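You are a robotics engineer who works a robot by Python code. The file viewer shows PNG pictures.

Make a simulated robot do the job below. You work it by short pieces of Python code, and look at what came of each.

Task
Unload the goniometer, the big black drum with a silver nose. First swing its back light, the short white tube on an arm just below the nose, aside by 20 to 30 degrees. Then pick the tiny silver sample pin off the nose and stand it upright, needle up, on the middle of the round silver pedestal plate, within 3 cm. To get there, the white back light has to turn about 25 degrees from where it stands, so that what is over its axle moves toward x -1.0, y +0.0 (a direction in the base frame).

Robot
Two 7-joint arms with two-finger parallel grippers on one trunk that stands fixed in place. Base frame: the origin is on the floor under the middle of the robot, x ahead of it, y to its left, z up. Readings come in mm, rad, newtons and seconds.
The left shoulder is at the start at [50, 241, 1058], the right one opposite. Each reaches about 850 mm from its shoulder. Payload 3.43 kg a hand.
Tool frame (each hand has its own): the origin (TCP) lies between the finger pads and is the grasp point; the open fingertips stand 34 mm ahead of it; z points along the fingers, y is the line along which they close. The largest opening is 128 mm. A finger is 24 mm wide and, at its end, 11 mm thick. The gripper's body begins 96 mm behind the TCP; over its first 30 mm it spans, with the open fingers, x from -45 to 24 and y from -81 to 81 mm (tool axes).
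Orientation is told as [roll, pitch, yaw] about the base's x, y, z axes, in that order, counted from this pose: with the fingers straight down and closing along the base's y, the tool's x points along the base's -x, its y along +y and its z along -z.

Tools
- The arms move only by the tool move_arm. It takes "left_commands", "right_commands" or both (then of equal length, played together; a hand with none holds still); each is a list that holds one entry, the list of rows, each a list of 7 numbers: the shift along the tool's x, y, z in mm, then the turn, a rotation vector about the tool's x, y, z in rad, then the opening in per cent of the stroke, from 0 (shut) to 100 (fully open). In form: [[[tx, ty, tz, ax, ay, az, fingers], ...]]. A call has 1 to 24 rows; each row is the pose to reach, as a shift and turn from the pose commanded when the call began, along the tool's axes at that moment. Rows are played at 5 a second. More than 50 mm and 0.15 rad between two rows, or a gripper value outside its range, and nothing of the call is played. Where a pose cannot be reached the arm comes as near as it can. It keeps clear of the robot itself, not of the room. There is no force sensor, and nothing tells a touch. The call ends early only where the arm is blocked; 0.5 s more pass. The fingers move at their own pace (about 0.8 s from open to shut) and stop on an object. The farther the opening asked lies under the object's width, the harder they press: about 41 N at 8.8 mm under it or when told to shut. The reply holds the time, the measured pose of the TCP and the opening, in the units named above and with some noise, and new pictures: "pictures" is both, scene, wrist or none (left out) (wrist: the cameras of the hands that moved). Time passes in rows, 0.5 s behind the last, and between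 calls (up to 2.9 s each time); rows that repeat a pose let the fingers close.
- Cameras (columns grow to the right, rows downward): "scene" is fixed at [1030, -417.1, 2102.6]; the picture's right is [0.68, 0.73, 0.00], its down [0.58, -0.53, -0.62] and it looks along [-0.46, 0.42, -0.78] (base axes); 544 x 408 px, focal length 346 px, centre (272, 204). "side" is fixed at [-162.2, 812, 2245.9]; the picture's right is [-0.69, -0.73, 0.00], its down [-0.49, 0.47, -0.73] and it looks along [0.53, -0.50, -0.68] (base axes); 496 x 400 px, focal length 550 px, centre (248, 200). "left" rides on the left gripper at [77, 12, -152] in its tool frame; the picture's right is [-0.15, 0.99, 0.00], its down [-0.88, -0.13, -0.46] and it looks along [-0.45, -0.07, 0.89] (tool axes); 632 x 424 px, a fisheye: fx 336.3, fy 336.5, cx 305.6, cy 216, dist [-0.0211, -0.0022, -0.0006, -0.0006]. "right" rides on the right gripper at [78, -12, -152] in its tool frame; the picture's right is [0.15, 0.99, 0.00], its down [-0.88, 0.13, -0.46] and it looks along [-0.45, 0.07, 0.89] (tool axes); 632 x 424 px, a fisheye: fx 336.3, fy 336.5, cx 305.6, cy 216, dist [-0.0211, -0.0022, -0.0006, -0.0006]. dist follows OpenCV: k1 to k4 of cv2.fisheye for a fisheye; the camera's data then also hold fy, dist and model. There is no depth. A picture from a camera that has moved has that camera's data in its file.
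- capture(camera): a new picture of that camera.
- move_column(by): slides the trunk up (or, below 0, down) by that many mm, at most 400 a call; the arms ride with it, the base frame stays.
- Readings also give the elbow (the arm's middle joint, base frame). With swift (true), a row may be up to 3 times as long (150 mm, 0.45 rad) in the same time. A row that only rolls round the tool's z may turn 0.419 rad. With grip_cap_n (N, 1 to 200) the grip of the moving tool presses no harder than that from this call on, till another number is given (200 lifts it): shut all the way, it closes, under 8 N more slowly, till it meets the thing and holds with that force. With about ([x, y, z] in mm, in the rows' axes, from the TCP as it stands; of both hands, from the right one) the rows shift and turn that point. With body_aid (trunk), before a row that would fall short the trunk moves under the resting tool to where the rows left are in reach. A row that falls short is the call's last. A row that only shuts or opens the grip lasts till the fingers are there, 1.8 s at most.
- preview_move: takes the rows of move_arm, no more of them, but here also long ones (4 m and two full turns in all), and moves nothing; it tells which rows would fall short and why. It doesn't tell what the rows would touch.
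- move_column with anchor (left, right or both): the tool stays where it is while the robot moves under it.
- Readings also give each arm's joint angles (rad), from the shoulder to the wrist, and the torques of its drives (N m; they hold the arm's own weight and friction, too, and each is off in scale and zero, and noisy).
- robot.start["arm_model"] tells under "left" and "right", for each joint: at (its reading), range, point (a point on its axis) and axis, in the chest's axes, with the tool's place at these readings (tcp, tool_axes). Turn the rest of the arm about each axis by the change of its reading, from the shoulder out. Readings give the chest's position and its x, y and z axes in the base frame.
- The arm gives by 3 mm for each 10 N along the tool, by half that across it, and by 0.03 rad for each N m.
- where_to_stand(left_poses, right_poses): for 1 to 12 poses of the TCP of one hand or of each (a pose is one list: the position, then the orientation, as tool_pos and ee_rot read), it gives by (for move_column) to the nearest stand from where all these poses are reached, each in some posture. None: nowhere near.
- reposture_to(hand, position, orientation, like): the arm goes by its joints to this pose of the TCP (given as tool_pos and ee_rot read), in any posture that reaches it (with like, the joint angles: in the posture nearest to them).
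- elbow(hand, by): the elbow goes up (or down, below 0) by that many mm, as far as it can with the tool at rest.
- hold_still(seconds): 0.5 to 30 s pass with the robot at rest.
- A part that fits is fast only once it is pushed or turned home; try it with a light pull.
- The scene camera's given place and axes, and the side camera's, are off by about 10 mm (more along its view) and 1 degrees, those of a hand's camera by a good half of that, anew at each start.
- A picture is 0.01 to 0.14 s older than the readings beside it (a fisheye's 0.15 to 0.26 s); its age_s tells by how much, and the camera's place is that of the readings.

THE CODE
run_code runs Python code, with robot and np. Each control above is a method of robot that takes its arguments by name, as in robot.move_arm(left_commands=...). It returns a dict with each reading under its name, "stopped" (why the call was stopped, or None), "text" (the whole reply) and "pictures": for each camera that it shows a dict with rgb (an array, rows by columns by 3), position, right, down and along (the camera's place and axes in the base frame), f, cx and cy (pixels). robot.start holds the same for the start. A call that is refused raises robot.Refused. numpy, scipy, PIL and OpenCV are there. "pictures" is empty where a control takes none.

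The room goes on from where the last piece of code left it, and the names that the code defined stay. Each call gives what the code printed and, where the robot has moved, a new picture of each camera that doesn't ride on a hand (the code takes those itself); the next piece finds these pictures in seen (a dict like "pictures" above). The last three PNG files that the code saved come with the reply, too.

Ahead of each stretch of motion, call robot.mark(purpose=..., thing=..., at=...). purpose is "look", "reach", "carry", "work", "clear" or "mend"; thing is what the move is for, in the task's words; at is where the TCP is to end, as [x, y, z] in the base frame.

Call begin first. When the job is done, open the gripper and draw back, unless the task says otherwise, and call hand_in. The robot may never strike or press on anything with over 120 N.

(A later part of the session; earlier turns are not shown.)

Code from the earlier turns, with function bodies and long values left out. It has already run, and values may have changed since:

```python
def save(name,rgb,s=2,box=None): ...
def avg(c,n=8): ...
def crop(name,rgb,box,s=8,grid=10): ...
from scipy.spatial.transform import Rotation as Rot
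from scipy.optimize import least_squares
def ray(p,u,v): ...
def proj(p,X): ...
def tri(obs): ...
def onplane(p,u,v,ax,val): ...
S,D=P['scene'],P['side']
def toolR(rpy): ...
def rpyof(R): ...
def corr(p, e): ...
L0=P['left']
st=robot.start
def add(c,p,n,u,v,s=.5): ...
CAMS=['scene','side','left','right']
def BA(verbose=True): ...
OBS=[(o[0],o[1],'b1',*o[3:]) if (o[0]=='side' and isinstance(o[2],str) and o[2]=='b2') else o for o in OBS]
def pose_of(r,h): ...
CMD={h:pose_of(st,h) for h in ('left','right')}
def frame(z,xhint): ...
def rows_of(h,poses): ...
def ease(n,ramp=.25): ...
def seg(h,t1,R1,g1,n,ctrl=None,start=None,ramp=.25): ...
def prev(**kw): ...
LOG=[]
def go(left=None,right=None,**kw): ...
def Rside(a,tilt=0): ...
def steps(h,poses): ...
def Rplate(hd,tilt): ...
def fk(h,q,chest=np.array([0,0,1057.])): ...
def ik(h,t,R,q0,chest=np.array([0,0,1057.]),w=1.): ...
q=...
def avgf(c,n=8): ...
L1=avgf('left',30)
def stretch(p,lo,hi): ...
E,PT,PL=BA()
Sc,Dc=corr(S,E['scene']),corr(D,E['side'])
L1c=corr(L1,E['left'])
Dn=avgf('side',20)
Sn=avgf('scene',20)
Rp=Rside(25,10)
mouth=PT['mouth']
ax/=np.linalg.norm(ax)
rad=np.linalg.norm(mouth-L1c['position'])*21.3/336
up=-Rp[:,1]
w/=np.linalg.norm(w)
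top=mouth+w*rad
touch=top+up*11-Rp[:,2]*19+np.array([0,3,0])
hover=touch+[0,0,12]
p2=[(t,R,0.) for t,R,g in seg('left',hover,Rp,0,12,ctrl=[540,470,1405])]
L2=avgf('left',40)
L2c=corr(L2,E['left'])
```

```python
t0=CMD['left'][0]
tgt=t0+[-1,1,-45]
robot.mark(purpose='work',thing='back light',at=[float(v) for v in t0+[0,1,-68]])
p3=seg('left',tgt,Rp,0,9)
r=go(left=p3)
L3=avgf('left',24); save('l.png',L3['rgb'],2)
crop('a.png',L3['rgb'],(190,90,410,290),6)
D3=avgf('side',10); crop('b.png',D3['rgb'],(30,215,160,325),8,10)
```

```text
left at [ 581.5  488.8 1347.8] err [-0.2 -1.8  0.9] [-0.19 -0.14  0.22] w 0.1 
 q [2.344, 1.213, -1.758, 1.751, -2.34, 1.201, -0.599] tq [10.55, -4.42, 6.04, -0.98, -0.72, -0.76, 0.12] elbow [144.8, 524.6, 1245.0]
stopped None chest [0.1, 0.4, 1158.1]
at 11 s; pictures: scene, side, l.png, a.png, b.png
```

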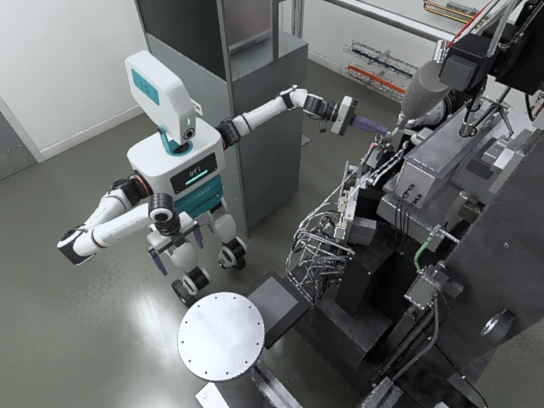

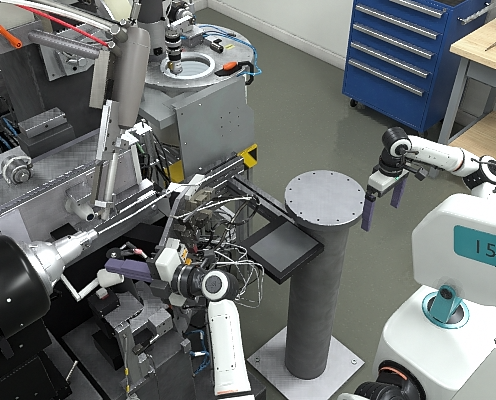

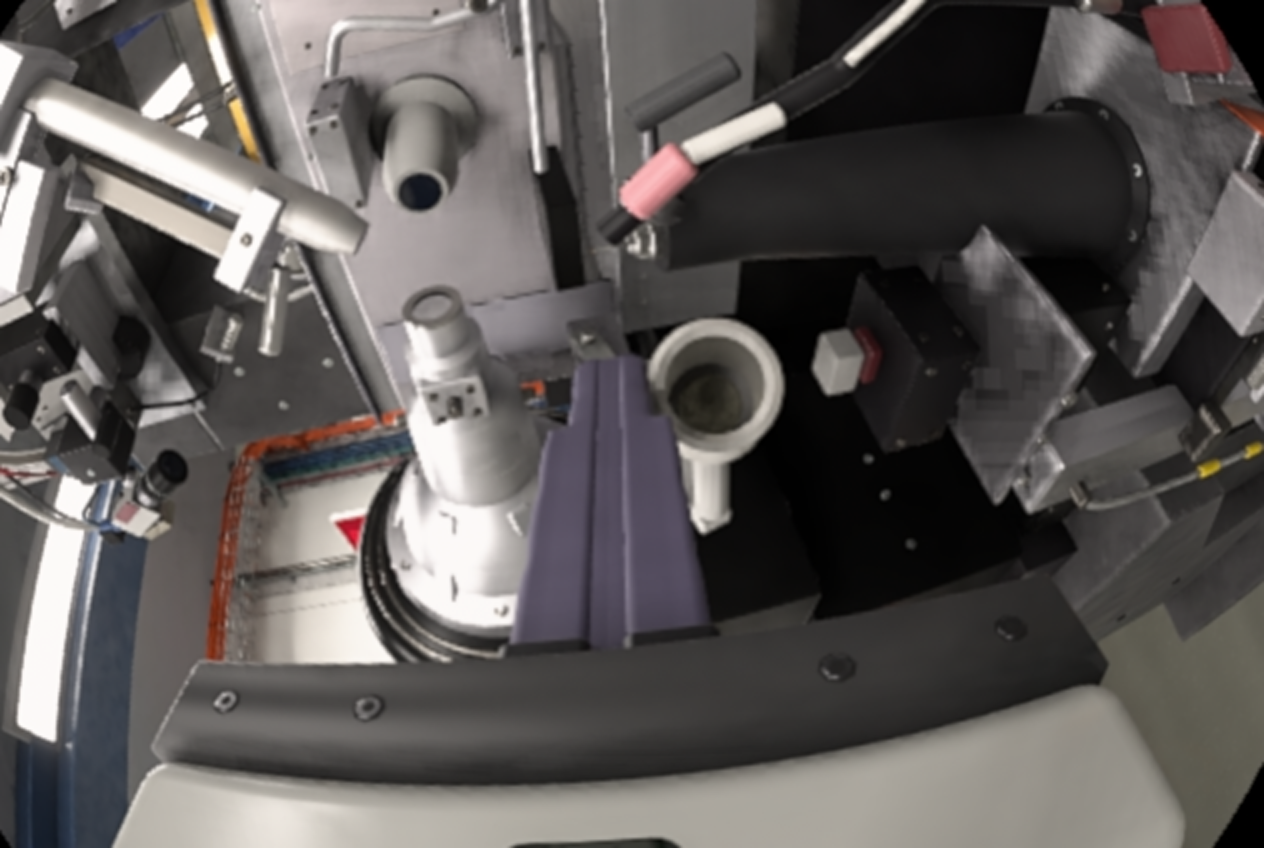

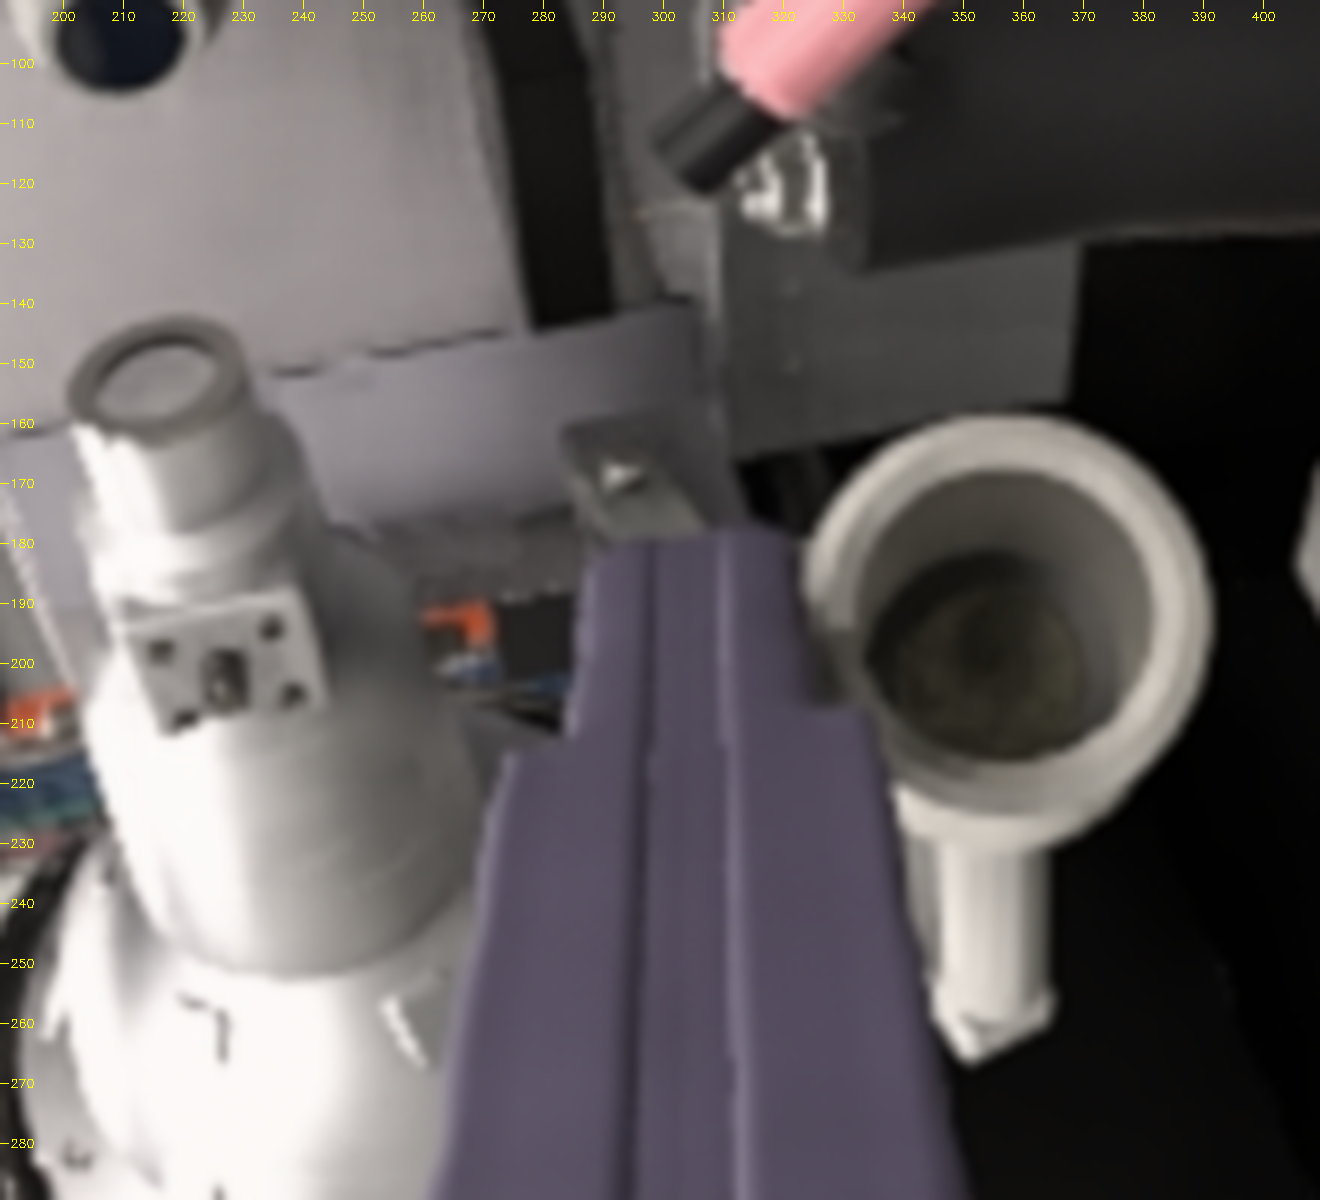

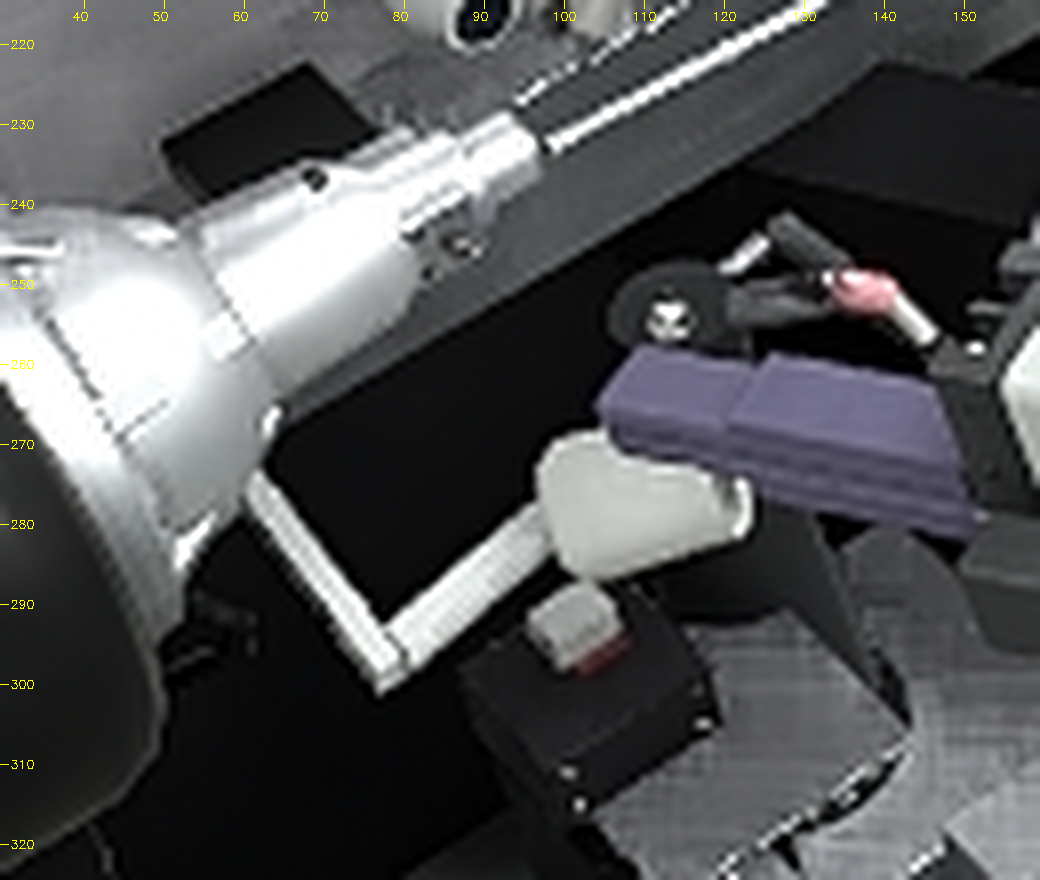

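```python
def BA(verbose=True):
    names=sorted({o[2] for o in OBS if isinstance(o[2],str)})
    pics=[]
    for o in OBS:
        if o[0] in('left','right') and not any(o[1] is q for q in pics): pics.append(o[1])
    npc=len(pics); off=29+6*npc
    x0=[np.zeros(24),[645,-290,1020,119,0],np.zeros(6*npc)]+[tri([(o[1],o[3],o[4]) for o in OBS if isinstance(o[2],str) and o[2]==n])[0] for n in names]
    x0=np.concatenate(x0)
    pid=[next((i for i,q in enumerate(pics) if q is o[1]),-1) for o in OBS]
    def cams(x):
        cc={'scene':corr(S,x[0:6]),'side':corr(D,x[6:12])}
        for o,i in zip(OBS,pid):
            if i>=0 and (i,0) not in cc:
                e=x[6*CAMS.index(o[0]):][:6]; cc[i,0]=corr(o[1],e); cc[i,1]=corr(o[1],e+x[29+6*i:35+6*i])
        return cc
    def res(x):
        r=[]; cc=cams(x)
        for (c,p,n,u,v,s),i in zip(OBS,pid):
            if isinstance(n,str): X=x[off+3*names.index(n):][:3]
            elif isinstance(n,tuple): a=np.radians(n[1])+x[28]; X=x[24:27]+x[27]*np.array([np.cos(a),np.sin(a),0])
            else: X=n
            cam=cc[c] if i<0 else cc[i,0 if isinstance(n,np.ndarray) else 1]
            r+=list((proj(cam,X)-[u,v])/s)
        for i in range(4):
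            k=1 if i<2 else .55
            r+=list(x[6*i:6*i+6]/(k*np.array([7,7,12,.012,.012,.012])))
        r+=list(x[29:off]/np.tile([.7,.7,.7,.002,.002,.002],npc))
        return np.array(r)
    sol=least_squares(res,x0,loss='soft_l1',x_scale='jac',max_nfev=40); x=sol.x
    cov=np.linalg.inv(sol.jac.T@sol.jac); sd=np.sqrt(np.diag(cov))
    E={c:x[6*i:6*i+6] for i,c in enumerate(CAMS)}
    pts={n:x[off+3*i:off+3+3*i] for i,n in enumerate(names)}
    cc=cams(x)
    for i,p in enumerate(pics): p['c']={k:cc[i,1][k] for k in ('position','right','down','along','f','fy','cx','cy','dist','model')}
    if verbose:
        for c in CAMS: print(c,E[c][:3].round(1),np.degrees(E[c][3:]).round(2),sd[6*CAMS.index(c):][:3].round(1))
        for i in range(npc): print('pic',i,x[29+6*i:32+6*i].round(1),np.degrees(x[32+6*i:35+6*i]).round(2))
        print('plate',x[24:29].round(2),sd[24:29].round(2))
        for i,n in enumerate(names): print(n,pts[n].round(1),sd[off+3*i:off+3+3*i].round(1))
        r=sol.fun[:2*len(OBS)].reshape(-1,2)
        for o,q,i in zip(OBS,r,pid):
            if np.abs(q).max()>2: print('big',o[0],i,o[2],(q*o[5]).round(1))
    return E,pts,x[24:29]
OBS=[o for o in OBS if not(isinstance(o[2],str) and o[2]=='screw')]
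for n,u,v,s in [('lens',262.5,86.7,.4),('nose',274.6,142.8,.5),('mouth',372.7,192.3,.5),('pink',407.5,85,1),('axle',332,163,1),('tip',360,116.5,.6),('elbow',372,264,1),('bh1',273.3,188.2,.5),('pin',382,115,1)]: add('left',L2,n,u,v,s)
for n,u,v,s in [('lens',209.5,95.5,.5),('nose',215.7,152.5,.5),('blk',227,202.5,.8),('pink',329,91,1),('axle',292.5,168,1),('tip',296.5,125,.6),('bh1',216.2,198,.5),('mouth3',357,192,.5),('elbow3',357.5,263,1),('pin',320,120.5,1)]: add('left',L3,n,u,v,s)
add('left',L1,'bh1',275.5,143,.5); add('left',L1,'pin',347,91,1); add('side',D,'pin',113.2,254.2,.5); add('scene',S,'pin',387.2,145,.6)
add('side',D,'elbow3',78.2,299,.8); add('side',D,'mouth3',119,272.5,3)
add('side',D,'axle',*proj(Dc,[724,586,1336]),3)
# the shut fingertips in the hand camera
t2_,R2_=pose_of(LOG[1],'left'); add('left',L2,t2_+R2_@[12,0,34],304,178.7,.7)
E,PT,PL=BA()
Sc,Dc=corr(S,E['scene']),corr(D,E['side'])
def ang(a,b,A=None):
    A=PT['axle'] if A is None else A; f=lambda p:np.degrees(np.arctan2(A[2]-p[2],A[0]-p[0])); return f(b)-f(a)
m3=onplane(L3['c'],357,192,1,PT['mouth'][1]); print(m3,ang(PT['mouth'],m3),ang(PT['elbow'],PT['elbow3']))
```

```text
scene [-0.9 -0.6  1.5] [0.88 0.01 1.24] [4.3 5.6 4.5]
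side [-1.1  4.3 -0.7] [ 0.19 -0.12  0.18] [3.7 3.3 4.5]
left [ 1.3 -3.4 -6.2] [-0.1   0.1  -0.07] [1.  0.9 1.4]
right [5.6 3.7 0.7] [ 0.19 -0.24  0.04] [1.2 0.9 1.3]
pic 0 [ 0.1  0.4 -0.1] [-0.17  0.01 -0.06]
pic 1 [-0.1 -0.1 -0. ] [ 0.03 -0.03 -0.  ]
pic 2 [-0.1 -0.4 -0. ] [ 0.18 -0.05  0.1 ]
pic 3 [ 0.3 -0.  -0.4] [ 0.01  0.02 -0.02]
pic 4 [-1.1  0.4  0.3] [-0.07 -0.02 -0.03]
plate [ 641.81 -286.   1029.56  117.83   -0.  ] [2.16 2.34 2.35 0.48 0.  ]
axle [ 725.5  586.3 1335.3] [4.7 4.4 1.5]
b1 [ 482.3 -437.3   33.1] [ 3.8  5.2 11.2]
b2 [ 481.8 -129.4   28.5] [ 4.3  4.1 15.6]
b3 [ 790.1 -128.7   30.9] [ 6.6  5.  14.8]
bh1 [ 643.7  521.3 1402.1] [2.2 2.2 0.9]
blk [ 640.8  525.3 1395.1] [1.4 1.4 1. ]
cube [ 625.8  529.7 1256.4] [2.6 2.1 2.5]
d1 [ 580.6  714.6 1436.8] [1.5 1.7 1.5]
d2 [ 573.9  713.8 1367.2] [1.4 1.7 1.5]
elbow [ 601.1  588.7 1334.5] [1.4 1.8 1.2]
elbow3 [ 604.1  589.3 1303.9] [1.5 1.8 1.4]
hole [ 661.3  549.2 1421.8] [1.7 1.3 1.4]
lens [ 710.9  475.4 1395.2] [1.5 1.  0.9]
mouth [ 594.8  488.9 1347.6] [1.2 1.2 0.9]
mouth3 [ 596.4  490.2 1314. ] [4.4 5.1 2. ]
nose [ 660.8  493.9 1395.1] [1.6 1.3 0.9]
pin [ 644.5  472.  1323.5] [1.4 1.1 1. ]
pink [ 611.3  429.9 1326.9] [1.6 1.1 1.1]
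tip [ 646.8  473.3 1338.3] [2.8 2.2 1.2]
big left 0 [ 393.14206013  178.93618593 1209.288017  ] [ 2.8 -1.8]
big left 3 [ 617.51342832  490.59014681 1385.83518974] [-3.4  0.5]
[ 595.3  488.9 1314.4] 14.48654572907501 14.115108947911288
at 11 s; pictures: none, as the robot has not moved
```

```python
tgt=CMD['left'][0]+[3.5,1,-22.5]
robot.mark(purpose='work',thing='back light',at=[float(v) for v in tgt])
r=go(left=seg('left',tgt,Rp,0,6))
L4=avgf('left',24); save('l.png',L4['rgb'],2)
crop('a.png',L4['rgb'],(170,60,410,290),5)
D4=avgf('side',10); crop('b.png',D4['rgb'],(50,225,160,325),10,10)
```

```text
left at [ 585.4  489.7 1325.4] err [ 0.2 -1.9  1. ] [-0.19 -0.26  0.05] w 0.1 
 q [2.302, 1.241, -1.77, 1.787, -2.384, 1.176, -0.555] tq [10.45, -3.7, 6.07, -1.29, -0.77, -0.41, 0.1] elbow [139.4, 529.3, 1233.9]
stopped None chest [-0.0, 0.2, 1158.2]
at 12 s; pictures: scene, side, l.png, a.png, b.png
```

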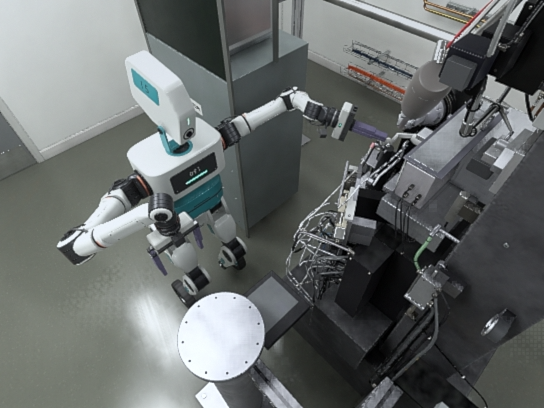

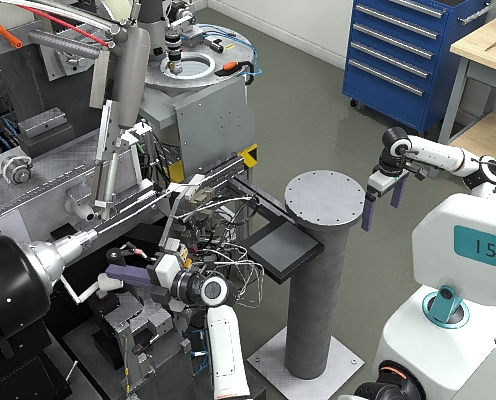

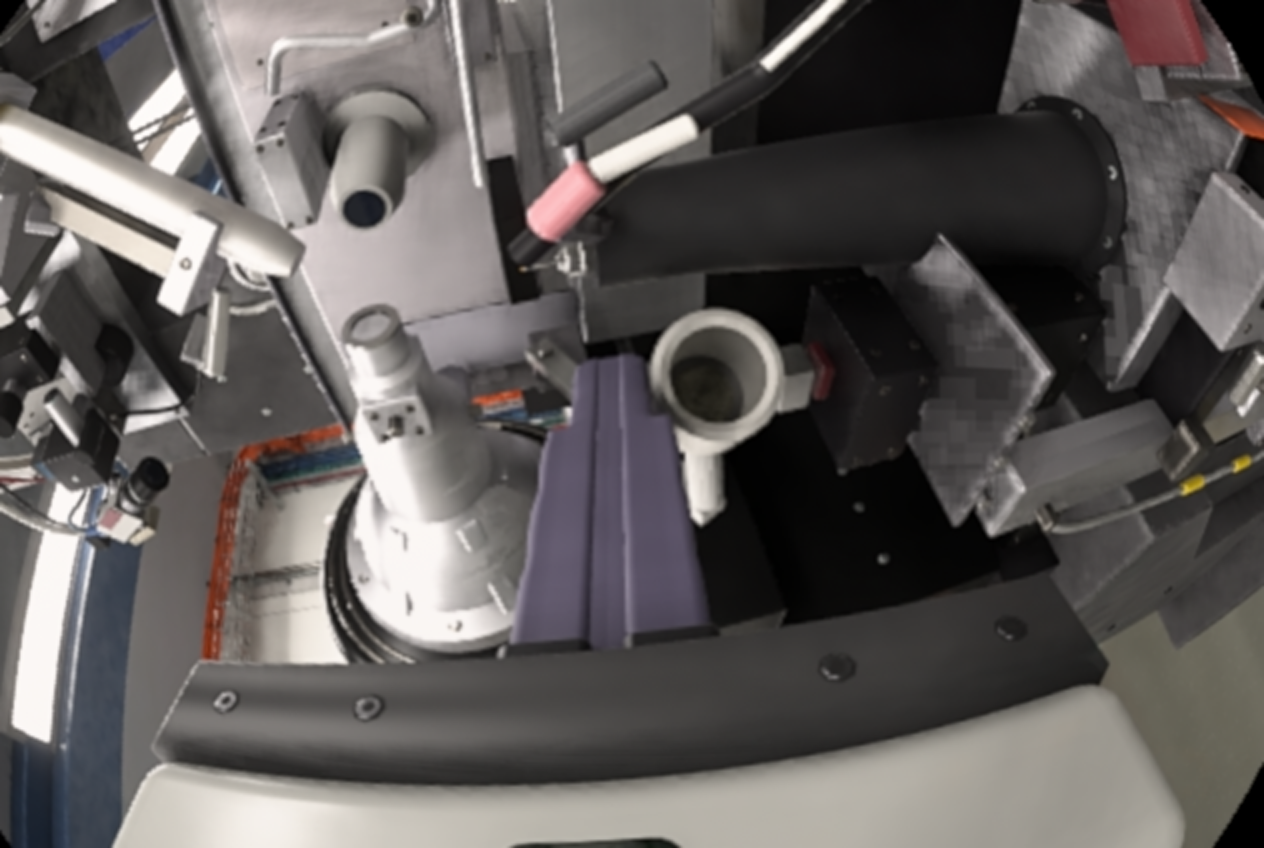

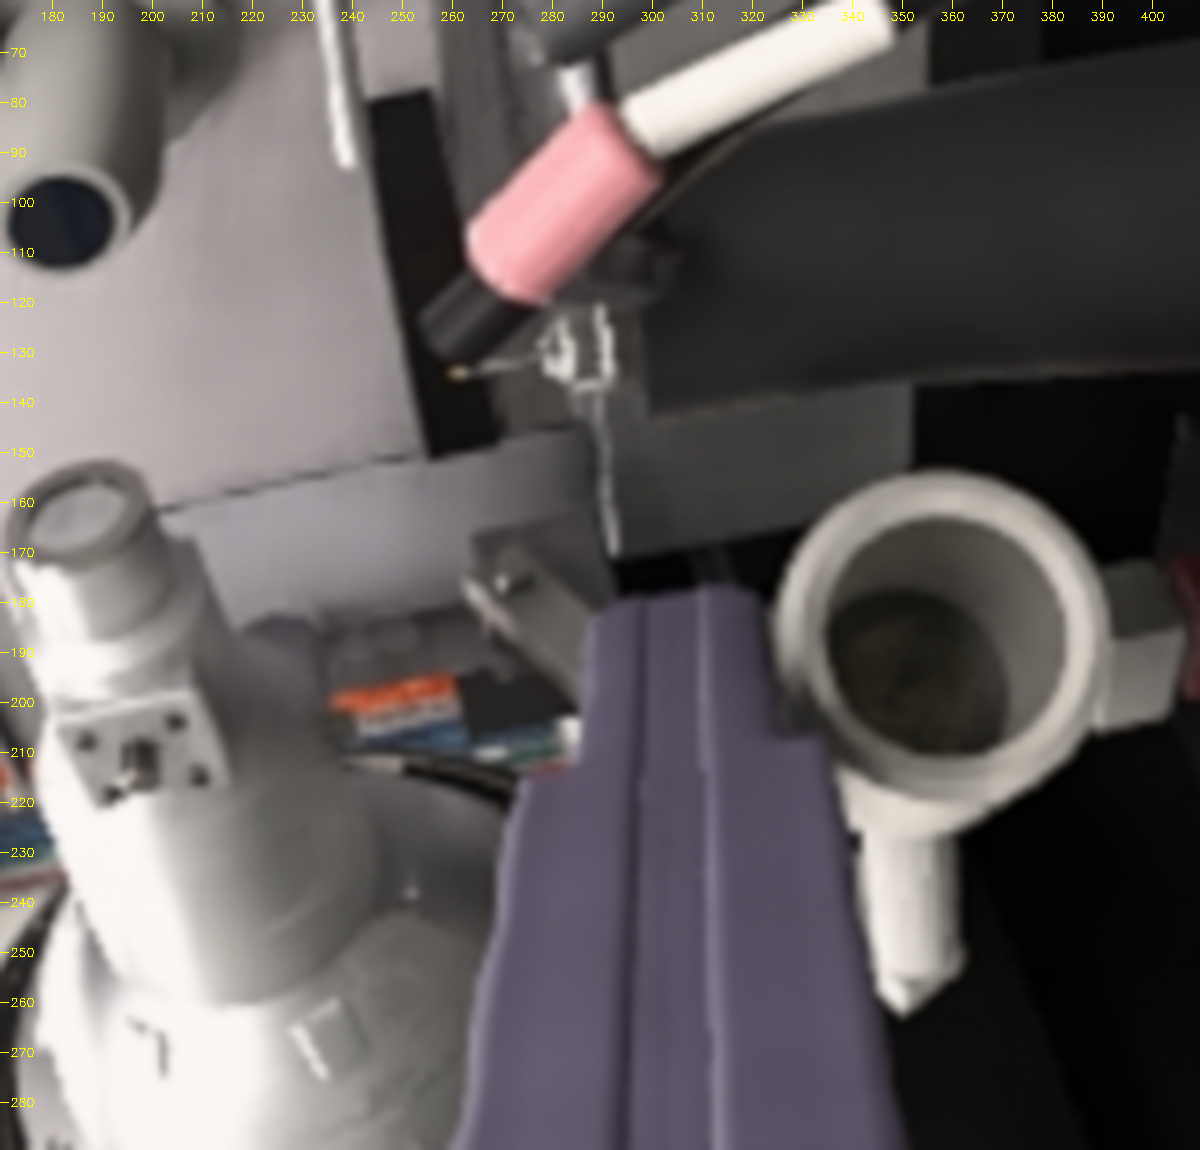

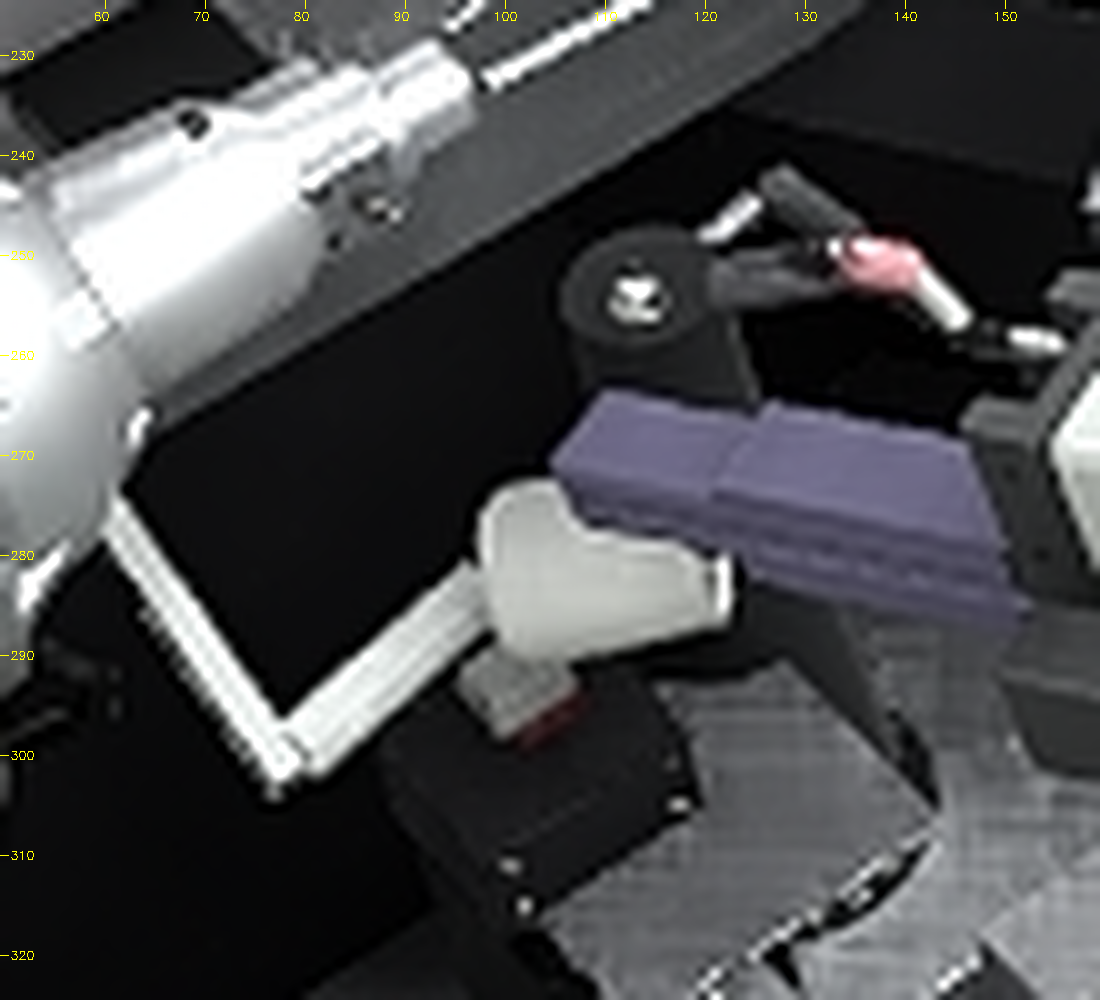

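```python
L4=avgf('left',40)
crop('a.png',stretch(L4,10,230),(248,105,312,150),18,5)
crop('b.png',stretch(L3,10,230),(285,95,349,140),18,5)
for n,u,v,s in [('lens',181.7,103.8,.5),('nose',185.3,162.3,.5),('blk',197.3,212.3,.8),('pink',281,100.5,1),('axle',270.8,175.5,1),('tip',261,134.2,.5),('bh1',186.7,207.7,.5),('pin',285.5,129.3,.8)]: add('left',L4,n,u,v,s)
add('left',L4,'ctip',257,127.5,1); add('left',L3,'ctip',302,118,1); add('left',L2,'ctip',378,107.5,1.5); add('scene',S,'ctip',376.8,141.5,1)
E,PT,PL=BA()
Sc,Dc=corr(S,E['scene']),corr(D,E['side'])
m4=onplane(L4['c'],358,187,1,PT['mouth'][1]); print('mouth',m4,'angle',ang(PT['mouth'],m4))
e4=tri([(L4['c'],355.5,257.5),(Dc,78.3,302)]); print(e4,ang(PT['elbow'],e4[0]))
print('ctip side',proj(Dc,PT['ctip']))
print('gray rod top',tri([(L4['c'],281,65),(L3['c'],318,58),(Dc,126.5,242.5)]))
print('rod end',tri([(L4['c'],238.7,92.5),(L2['c'],323.3,79.5),(Dc,98.5,232.7)]))
print('cryo tip',tri([(L4['c'],148,129),(L2['c'],242.5,107),(Dc,103.5,217)]))
```

```text
scene [-0.9 -0.6  1.2] [0.88 0.   1.24] [4.3 5.6 4.5]
side [-0.8  4.2 -1.2] [ 0.19 -0.13  0.18] [3.7 3.3 4.4]
left [ 1.2 -3.3 -6.3] [-0.09  0.1  -0.07] [0.9 0.9 1.4]
right [5.6 3.7 0.7] [ 0.19 -0.24  0.03] [1.2 0.9 1.3]
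pic 0 [ 0.1  0.4 -0.1] [-0.18  0.01 -0.06]
pic 1 [-0.1 -0.1 -0. ] [ 0.03 -0.04 -0.  ]
pic 2 [ 0.  -0.4 -0. ] [ 0.2  -0.03  0.1 ]
pic 3 [ 0.5 -0.1 -0.5] [ 0.03  0.03 -0.01]
pic 4 [-1.   0.1  0.4] [-0.06  0.   -0.03]
pic 5 [-0.2  0.5 -0. ] [-0.02 -0.05 -0.02]
plate [ 641.93 -286.1  1029.57  117.86   -0.  ] [2.15 2.33 2.35 0.48 0.  ]
axle [ 724.3  585.2 1335.4] [4.2 4.  1.2]
b1 [ 482.4 -437.4   32.8] [ 3.8  5.2 11.2]
b2 [ 481.9 -129.4   28.2] [ 4.3  4.1 15.5]
b3 [ 790.3 -128.7   30.4] [ 6.6  5.  14.8]
bh1 [ 644.1  521.4 1401.8] [1.6 1.7 0.9]
blk [ 641.1  525.3 1394.8] [1.3 1.3 1. ]
ctip [ 616.   445.8 1339.7] [2.1 1.6 0.9]
cube [ 625.8  529.9 1256.4] [2.6 2.1 2.4]
d1 [ 580.9  714.7 1436.5] [1.4 1.6 1.5]
d2 [ 574.2  713.9 1366.9] [1.4 1.7 1.4]
elbow [ 601.3  588.8 1334.2] [1.4 1.8 1.2]
elbow3 [ 604.4  589.4 1303.6] [1.4 1.8 1.3]
hole [ 661.6  549.2 1421.6] [1.6 1.3 1.3]
lens [ 711.4  475.4 1395. ] [1.4 1.  0.9]
mouth [ 594.9  488.9 1347.3] [1.1 1.2 0.9]
mouth3 [ 596.7  490.2 1313.7] [4.4 5.1 1.9]
nose [ 661.7  494.3 1394.8] [1.5 1.3 0.9]
pin [ 644.9  471.9 1323.1] [1.3 1.  0.9]
pink [ 611.2  429.5 1326.8] [1.4 1.  0.9]
tip [ 645.9  472.5 1338.3] [1.8 1.5 0.8]
big left 0 [ 393.14206013  178.93618593 1209.288017  ] [ 2.8 -1.8]
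big left 3 [ 617.51342832  490.59014681 1385.83518974] [-3.4  0.5]
mouth [ 602.1  488.9 1289.9] angle 25.673330868328026
(array([ 613.7,  588.6, 1282. ]), [0.9, 0.9]) 25.189157555337236
ctip side [129.24204105 249.79856998]
gray rod top (array([ 654. ,  431.2, 1321.1]), [0.9, 0.5, 1.4])
rod end (array([ 699.5,  470.6, 1348.9]), [0.3, 0.5, 0.2])
cryo tip (array([ 669.2,  463.5, 1413. ]), [0.5, 1.4, 1.8])
at 12 s; pictures: a.png, b.png
```

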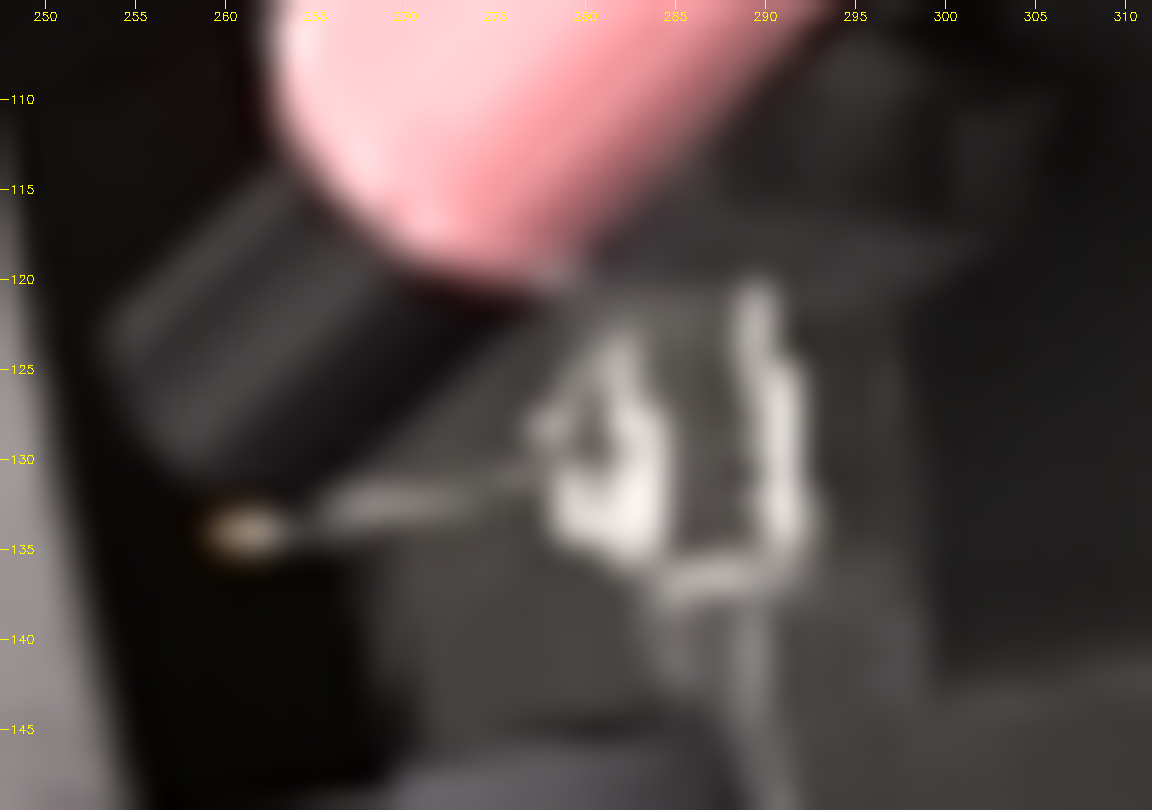

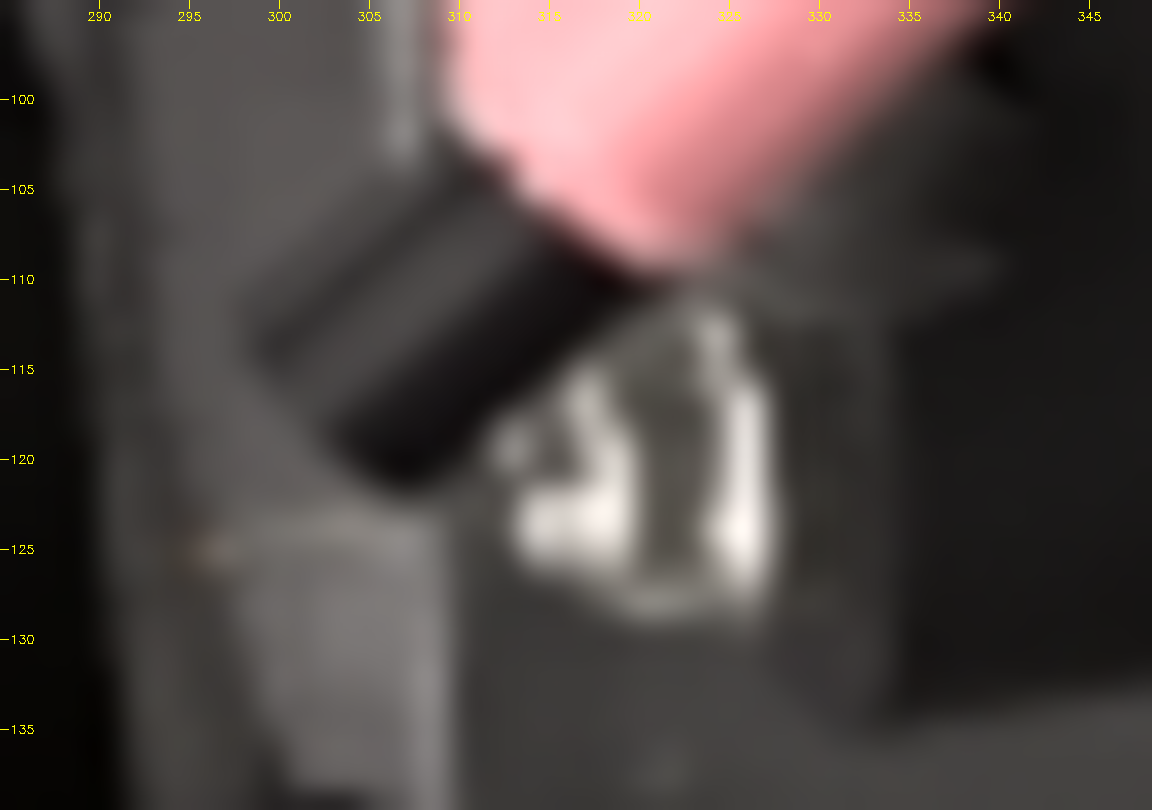

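```python
def avgf(c,n=8):
    acc=[]
    for i in range(n):
        rr=robot.capture(camera=c); p=rr['pictures'][c]; acc.append(p['rgb'].astype(float))
    p=dict(p); p['f32']=np.mean(acc,0); p['rgb']=p['f32'].round().astype(np.uint8); p['read']={k:v for k,v in rr.items() if k not in('pictures','text')}; return p
T=avgf('left',1); print(T['position'],L4['position'],T['read'])
tt,RT=pose_of(T['read'],'left'); C=np.array([T['right'],T['down'],T['along']]).T
MOUNT=(RT.T@(T['position']-tt),RT.T@C); print(MOUNT)
for u,v,n in [(297.5,128,'post top'),(290,128.5,'flange top'),(283,130,'cyl top'),(277,131,'cone top'),(259.5,134.3,'tip')]:
    o,d=ray(L4['c'],u,v); s=((PT['pin']-o)[:2]@d[:2])/(d[:2]@d[:2]); print(n,(o+s*d).round(1))
o,d=ray(L4['c'],299.5,142.5); s=((PT['pin']-o)[:2]@d[:2])/(d[:2]@d[:2]); print('post edge',(o+s*d).round(1))
HD,TILT=-22,22
Rg=Rplate(HD,TILT); hvec=np.array([np.cos(np.radians(HD)),np.sin(np.radians(HD)),0])
pinxy=np.array([645.2,472.1,0]); ztop=1316.5
corner=pinxy+3*hvec+[0,0,ztop+1.2]
tg=corner-34*Rg[:,2]+12*Rg[:,0]; pre=tg-32*Rg[:,2]+[0,0,3]; print(tg,pre)
t0,Ra=CMD['left']; rv=Rot.from_matrix(Ra.T@Rg).as_rotvec(); n=18; p5=[]
for i,(s,sr) in enumerate(zip(ease(n,.12),np.r_[0,ease(n-1,.18)])):
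    a=1-(1-s)**1.6
    t=(1-a)**2*t0+2*a*(1-a)*np.array([572,490,1368])+a*a*pre
    p5.append((t,Ra@Rot.from_rotvec(rv*sr).as_matrix(),0 if i<5 else 20.))
q=np.array(T['read']['left_joint angles']); ch=np.array(T['read']['chest position'])
for t,R,g in p5:
    q,e=ik('left',t,R,q,ch); print(t.round(),(t+34*R[:,2]).round(),q.round(2),round(e,1),fk('left',q,ch)[2][3].round())
prev(left=p5);
```

```text
[ 480.9  353.6 1340.7] [ 480.9  353.6 1340.7] {'stopped': None, 'taken': ''}
Traceback (most recent call last):
  File "code21", line 8, in <module>
    tt,RT=pose_of(T['read'],'left'); C=np.array([T['right'],T['down'],T['along']]).T
          ~~~~~~~^^^^^^^^^^^^^^^^^^
  File "code8", line 5, in pose_of
    def pose_of(r,h): return np.array(r[h+'_tool_pos'],float), toolR(r[h+'_ee_rot'])
                                      ~^^^^^^^^^^^^^^^
KeyError: 'left_tool_pos'
at 12 s; pictures: none, as the robot has not moved
```

```python
for p,rr in ((L0,st),(L1,LOG[0]),(L2,LOG[1]),(L3,LOG[2]),(L4,LOG[3])):
    tt,RT=pose_of(rr,'left'); C=np.array([p['right'],p['down'],p['along']]).T
    a,B,_=fk('left',rr['left_joint angles'],np.array(rr['chest position']))
    print((RT.T@(p['position']-tt)).round(1),(RT.T@C).T.ravel().round(3),'fk-read',(a-tt).round(1))
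for u,v,n in [(297.5,128,'post top'),(290,128.5,'flange top'),(283,130,'cyl top'),(277,131,'cone top'),(259.5,134.3,'tip')]:
    o,d=ray(L4['c'],u,v); s=((PT['pin']-o)[:2]@d[:2])/(d[:2]@d[:2]); print(n,(o+s*d).round(1))
o,d=ray(L4['c'],299.5,142.5); s=((PT['pin']-o)[:2]@d[:2])/(d[:2]@d[:2]); print('post edge',(o+s*d).round(1))
HD,TILT=-22,22
Rg=Rplate(HD,TILT); hvec=np.array([np.cos(np.radians(HD)),np.sin(np.radians(HD)),0])
pinxy=np.array([645.2,472.1,0]); ztop=1316.5
corner=pinxy+3*hvec+[0,0,ztop+1.2]
tg=corner-34*Rg[:,2]+12*Rg[:,0]; pre=tg-32*Rg[:,2]+[0,0,3]; print(tg,pre)
t0,Ra=CMD['left']; rv=Rot.from_matrix(Ra.T@Rg).as_rotvec(); n=18; p5=[]
for i,(s,sr) in enumerate(zip(ease(n,.12),np.r_[0,ease(n-1,.18)])):
    a=1-(1-s)**1.6
    t=(1-a)**2*t0+2*a*(1-a)*np.array([572,490,1368])+a*a*pre
    p5.append((t,Ra@Rot.from_rotvec(rv*sr).as_matrix(),0 if i<5 else 20.))
q=np.array(LOG[-1]['left_joint angles']); ch=np.array(LOG[-1]['chest position'])
for t,R,g in p5:
    q,e=ik('left',t,R,q,ch); print(t.round(),(t+34*R[:,2]).round(),q.round(2),round(e,1),fk('left',q,ch)[2][3].round())
prev(left=p5);
```

```text
[  78.     8.1 -153.6] [-0.143  0.99   0.001 -0.881 -0.127 -0.456 -0.451 -0.066  0.89 ] fk-read [ 0.5 -3.5 -0.7]
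[  77.6   11.2 -153.3] [-0.148  0.989 -0.001 -0.88  -0.132 -0.457 -0.452 -0.067  0.89 ] fk-read [-0.3 -0.1  0.7]
[  77.7   11.3 -151.8] [-0.148  0.989 -0.    -0.881 -0.132 -0.455 -0.45  -0.067  0.89 ] fk-read [-0.3  0.4  0.2]
[  78.7   11.7 -153.2] [-0.146  0.989  0.001 -0.881 -0.13  -0.456 -0.45  -0.068  0.89 ] fk-read [-0.4  0.2 -0.3]
[  79.1   11.4 -152.6] [-0.148  0.989 -0.001 -0.879 -0.132 -0.458 -0.453 -0.067  0.889] fk-read [ 0.1  0.2 -0.9]
post top [ 644.6  472.2 1315.6]
flange top [ 644.9  471.8 1320.3]
cyl top [ 644.9  471.9 1324.7]
cone top [ 644.9  471.8 1328.4]
tip [ 644.9  471.8 1339.3]
post edge [ 638.8  479.2 1316.1]
[ 622.92072518  481.10141132 1341.56283043] [ 595.41128838  492.21594525 1356.55024142]
[ 584.  492. 1327.] [ 615.  506. 1321.] [ 2.31  1.24 -1.77  1.78 -2.38  1.17 -0.57] 0.0 [ 140.  529. 1235.]
[ 583.  491. 1333.] [ 613.  505. 1326.] [ 2.32  1.24 -1.76  1.77 -2.34  1.18 -0.58] 0.0 [ 141.  528. 1237.]
[ 581.  491. 1339.] [ 612.  504. 1332.] [ 2.33  1.23 -1.74  1.73 -2.28  1.19 -0.58] 0.0 [ 142.  526. 1241.]
[ 581.  491. 1345.] [ 611.  503. 1336.] [ 2.34  1.21 -1.71  1.69 -2.19  1.2  -0.58] 0.0 [ 143.  525. 1245.]
[ 580.  491. 1349.] [ 611.  502. 1339.] [ 2.35  1.2  -1.69  1.63 -2.1   1.2  -0.57] 0.0 [ 144.  523. 1248.]
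[ 581.  491. 1353.] [ 611.  500. 1341.] [ 2.35  1.19 -1.67  1.58 -2.01  1.21 -0.57] 0.0 [ 146.  522. 1251.]
[ 581.  491. 1355.] [ 612.  498. 1343.] [ 2.35  1.18 -1.64  1.52 -1.92  1.21 -0.56] 0.0 [ 148.  520. 1253.]
[ 583.  491. 1357.] [ 613.  496. 1344.] [ 2.35  1.17 -1.62  1.46 -1.84  1.21 -0.55] 0.0 [ 150.  519. 1255.]
[ 584.  491. 1358.] [ 615.  495. 1344.] [ 2.34  1.16 -1.6   1.4  -1.76  1.21 -0.54] 0.0 [ 152.  518. 1257.]
[ 586.  491. 1359.] [ 616.  493. 1344.] [ 2.33  1.15 -1.58  1.34 -1.68  1.21 -0.53] 0.0 [ 155.  517. 1257.]
[ 587.  491. 1359.] [ 618.  491. 1344.] [ 2.32  1.15 -1.56  1.28 -1.6   1.21 -0.52] 0.0 [ 157.  516. 1258.]
[ 589.  492. 1359.] [ 619.  489. 1344.] [ 2.3   1.14 -1.54  1.22 -1.53  1.22 -0.51] 0.0 [ 160.  515. 1257.]
[ 591.  492. 1358.] [ 621.  487. 1343.] [ 2.28  1.13 -1.52  1.16 -1.45  1.22 -0.5 ] 0.0 [ 163.  514. 1257.]
[ 592.  492. 1358.] [ 622.  485. 1343.] [ 2.26  1.13 -1.5   1.11 -1.38  1.22 -0.49] 0.0 [ 165.  513. 1255.]
[ 594.  492. 1357.] [ 623.  483. 1343.] [ 2.24  1.12 -1.48  1.06 -1.3   1.22 -0.48] 0.0 [ 168.  512. 1254.]
[ 595.  492. 1357.] [ 624.  482. 1343.] [ 2.22  1.12 -1.47  1.01 -1.24  1.22 -0.46] 0.0 [ 170.  512. 1252.]
[ 595.  492. 1357.] [ 625.  481. 1344.] [ 2.2   1.12 -1.45  0.99 -1.2   1.22 -0.45] 0.0 [ 172.  512. 1250.]
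[ 595.  492. 1357.] [ 625.  480. 1344.] [ 2.2   1.12 -1.45  0.98 -1.19  1.22 -0.45] 0.0 [ 172.  512. 1250.]
{'left': (6.8, 0.107)}
every row is in reach
at 12 s; pictures: scene, side
```

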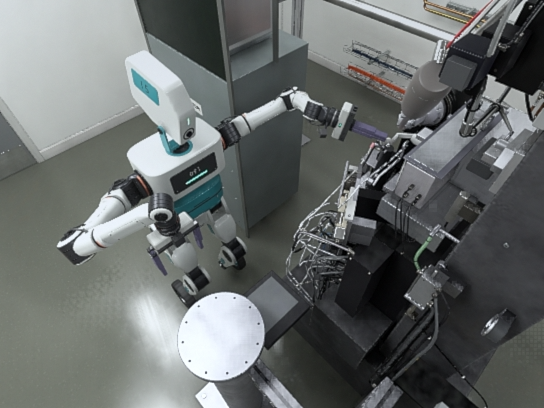

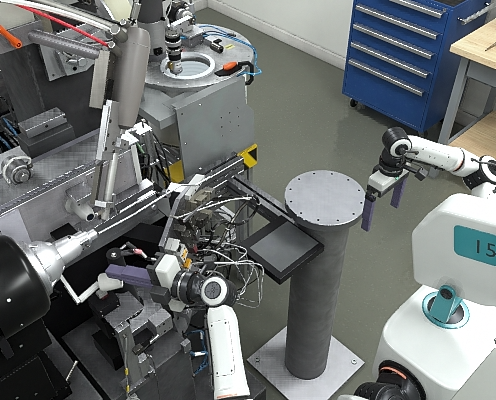

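```python
n=15; p5=[]
for i,(s,sr) in enumerate(zip(ease(n,.12),np.r_[0,ease(n-1,.18)])):
    a=1-(1-s)**1.7
    t=(1-a)**2*t0+2*a*(1-a)*np.array([572,490,1370])+a*a*(pre+[0,1.8,0])
    p5.append((t,Ra@Rot.from_rotvec(rv*sr).as_matrix(),0 if i<7 else 20.))
print(steps('left',p5))
robot.mark(purpose='reach',thing='sample pin',at=[float(v) for v in tg])
r=go(left=p5)
L5=avgf('left',30); save('l.png',L5['rgb'],2)
crop('a.png',L5['rgb'],(245,130,365,230),10,5)
D5=avgf('side',10); crop('b.png',D5['rgb'],(50,215,180,325),9,10)
```

```text
(8.7, 0.13)
left at [ 595.2  491.9 1357.9] err [-0.2 -2.1  1.3] [-0.21 -0.05  0.05] w 26.2 
 q [2.222, 1.115, -1.48, 0.97, -1.169, 1.223, -0.452] tq [12.59, -5.23, 5.35, 0.73, 0.54, -1.08, 0.03] elbow [173.0, 508.7, 1254.1]
stopped None chest [0.6, 0.4, 1157.6]
at 16 s; pictures: scene, side, l.png, a.png, b.png
```

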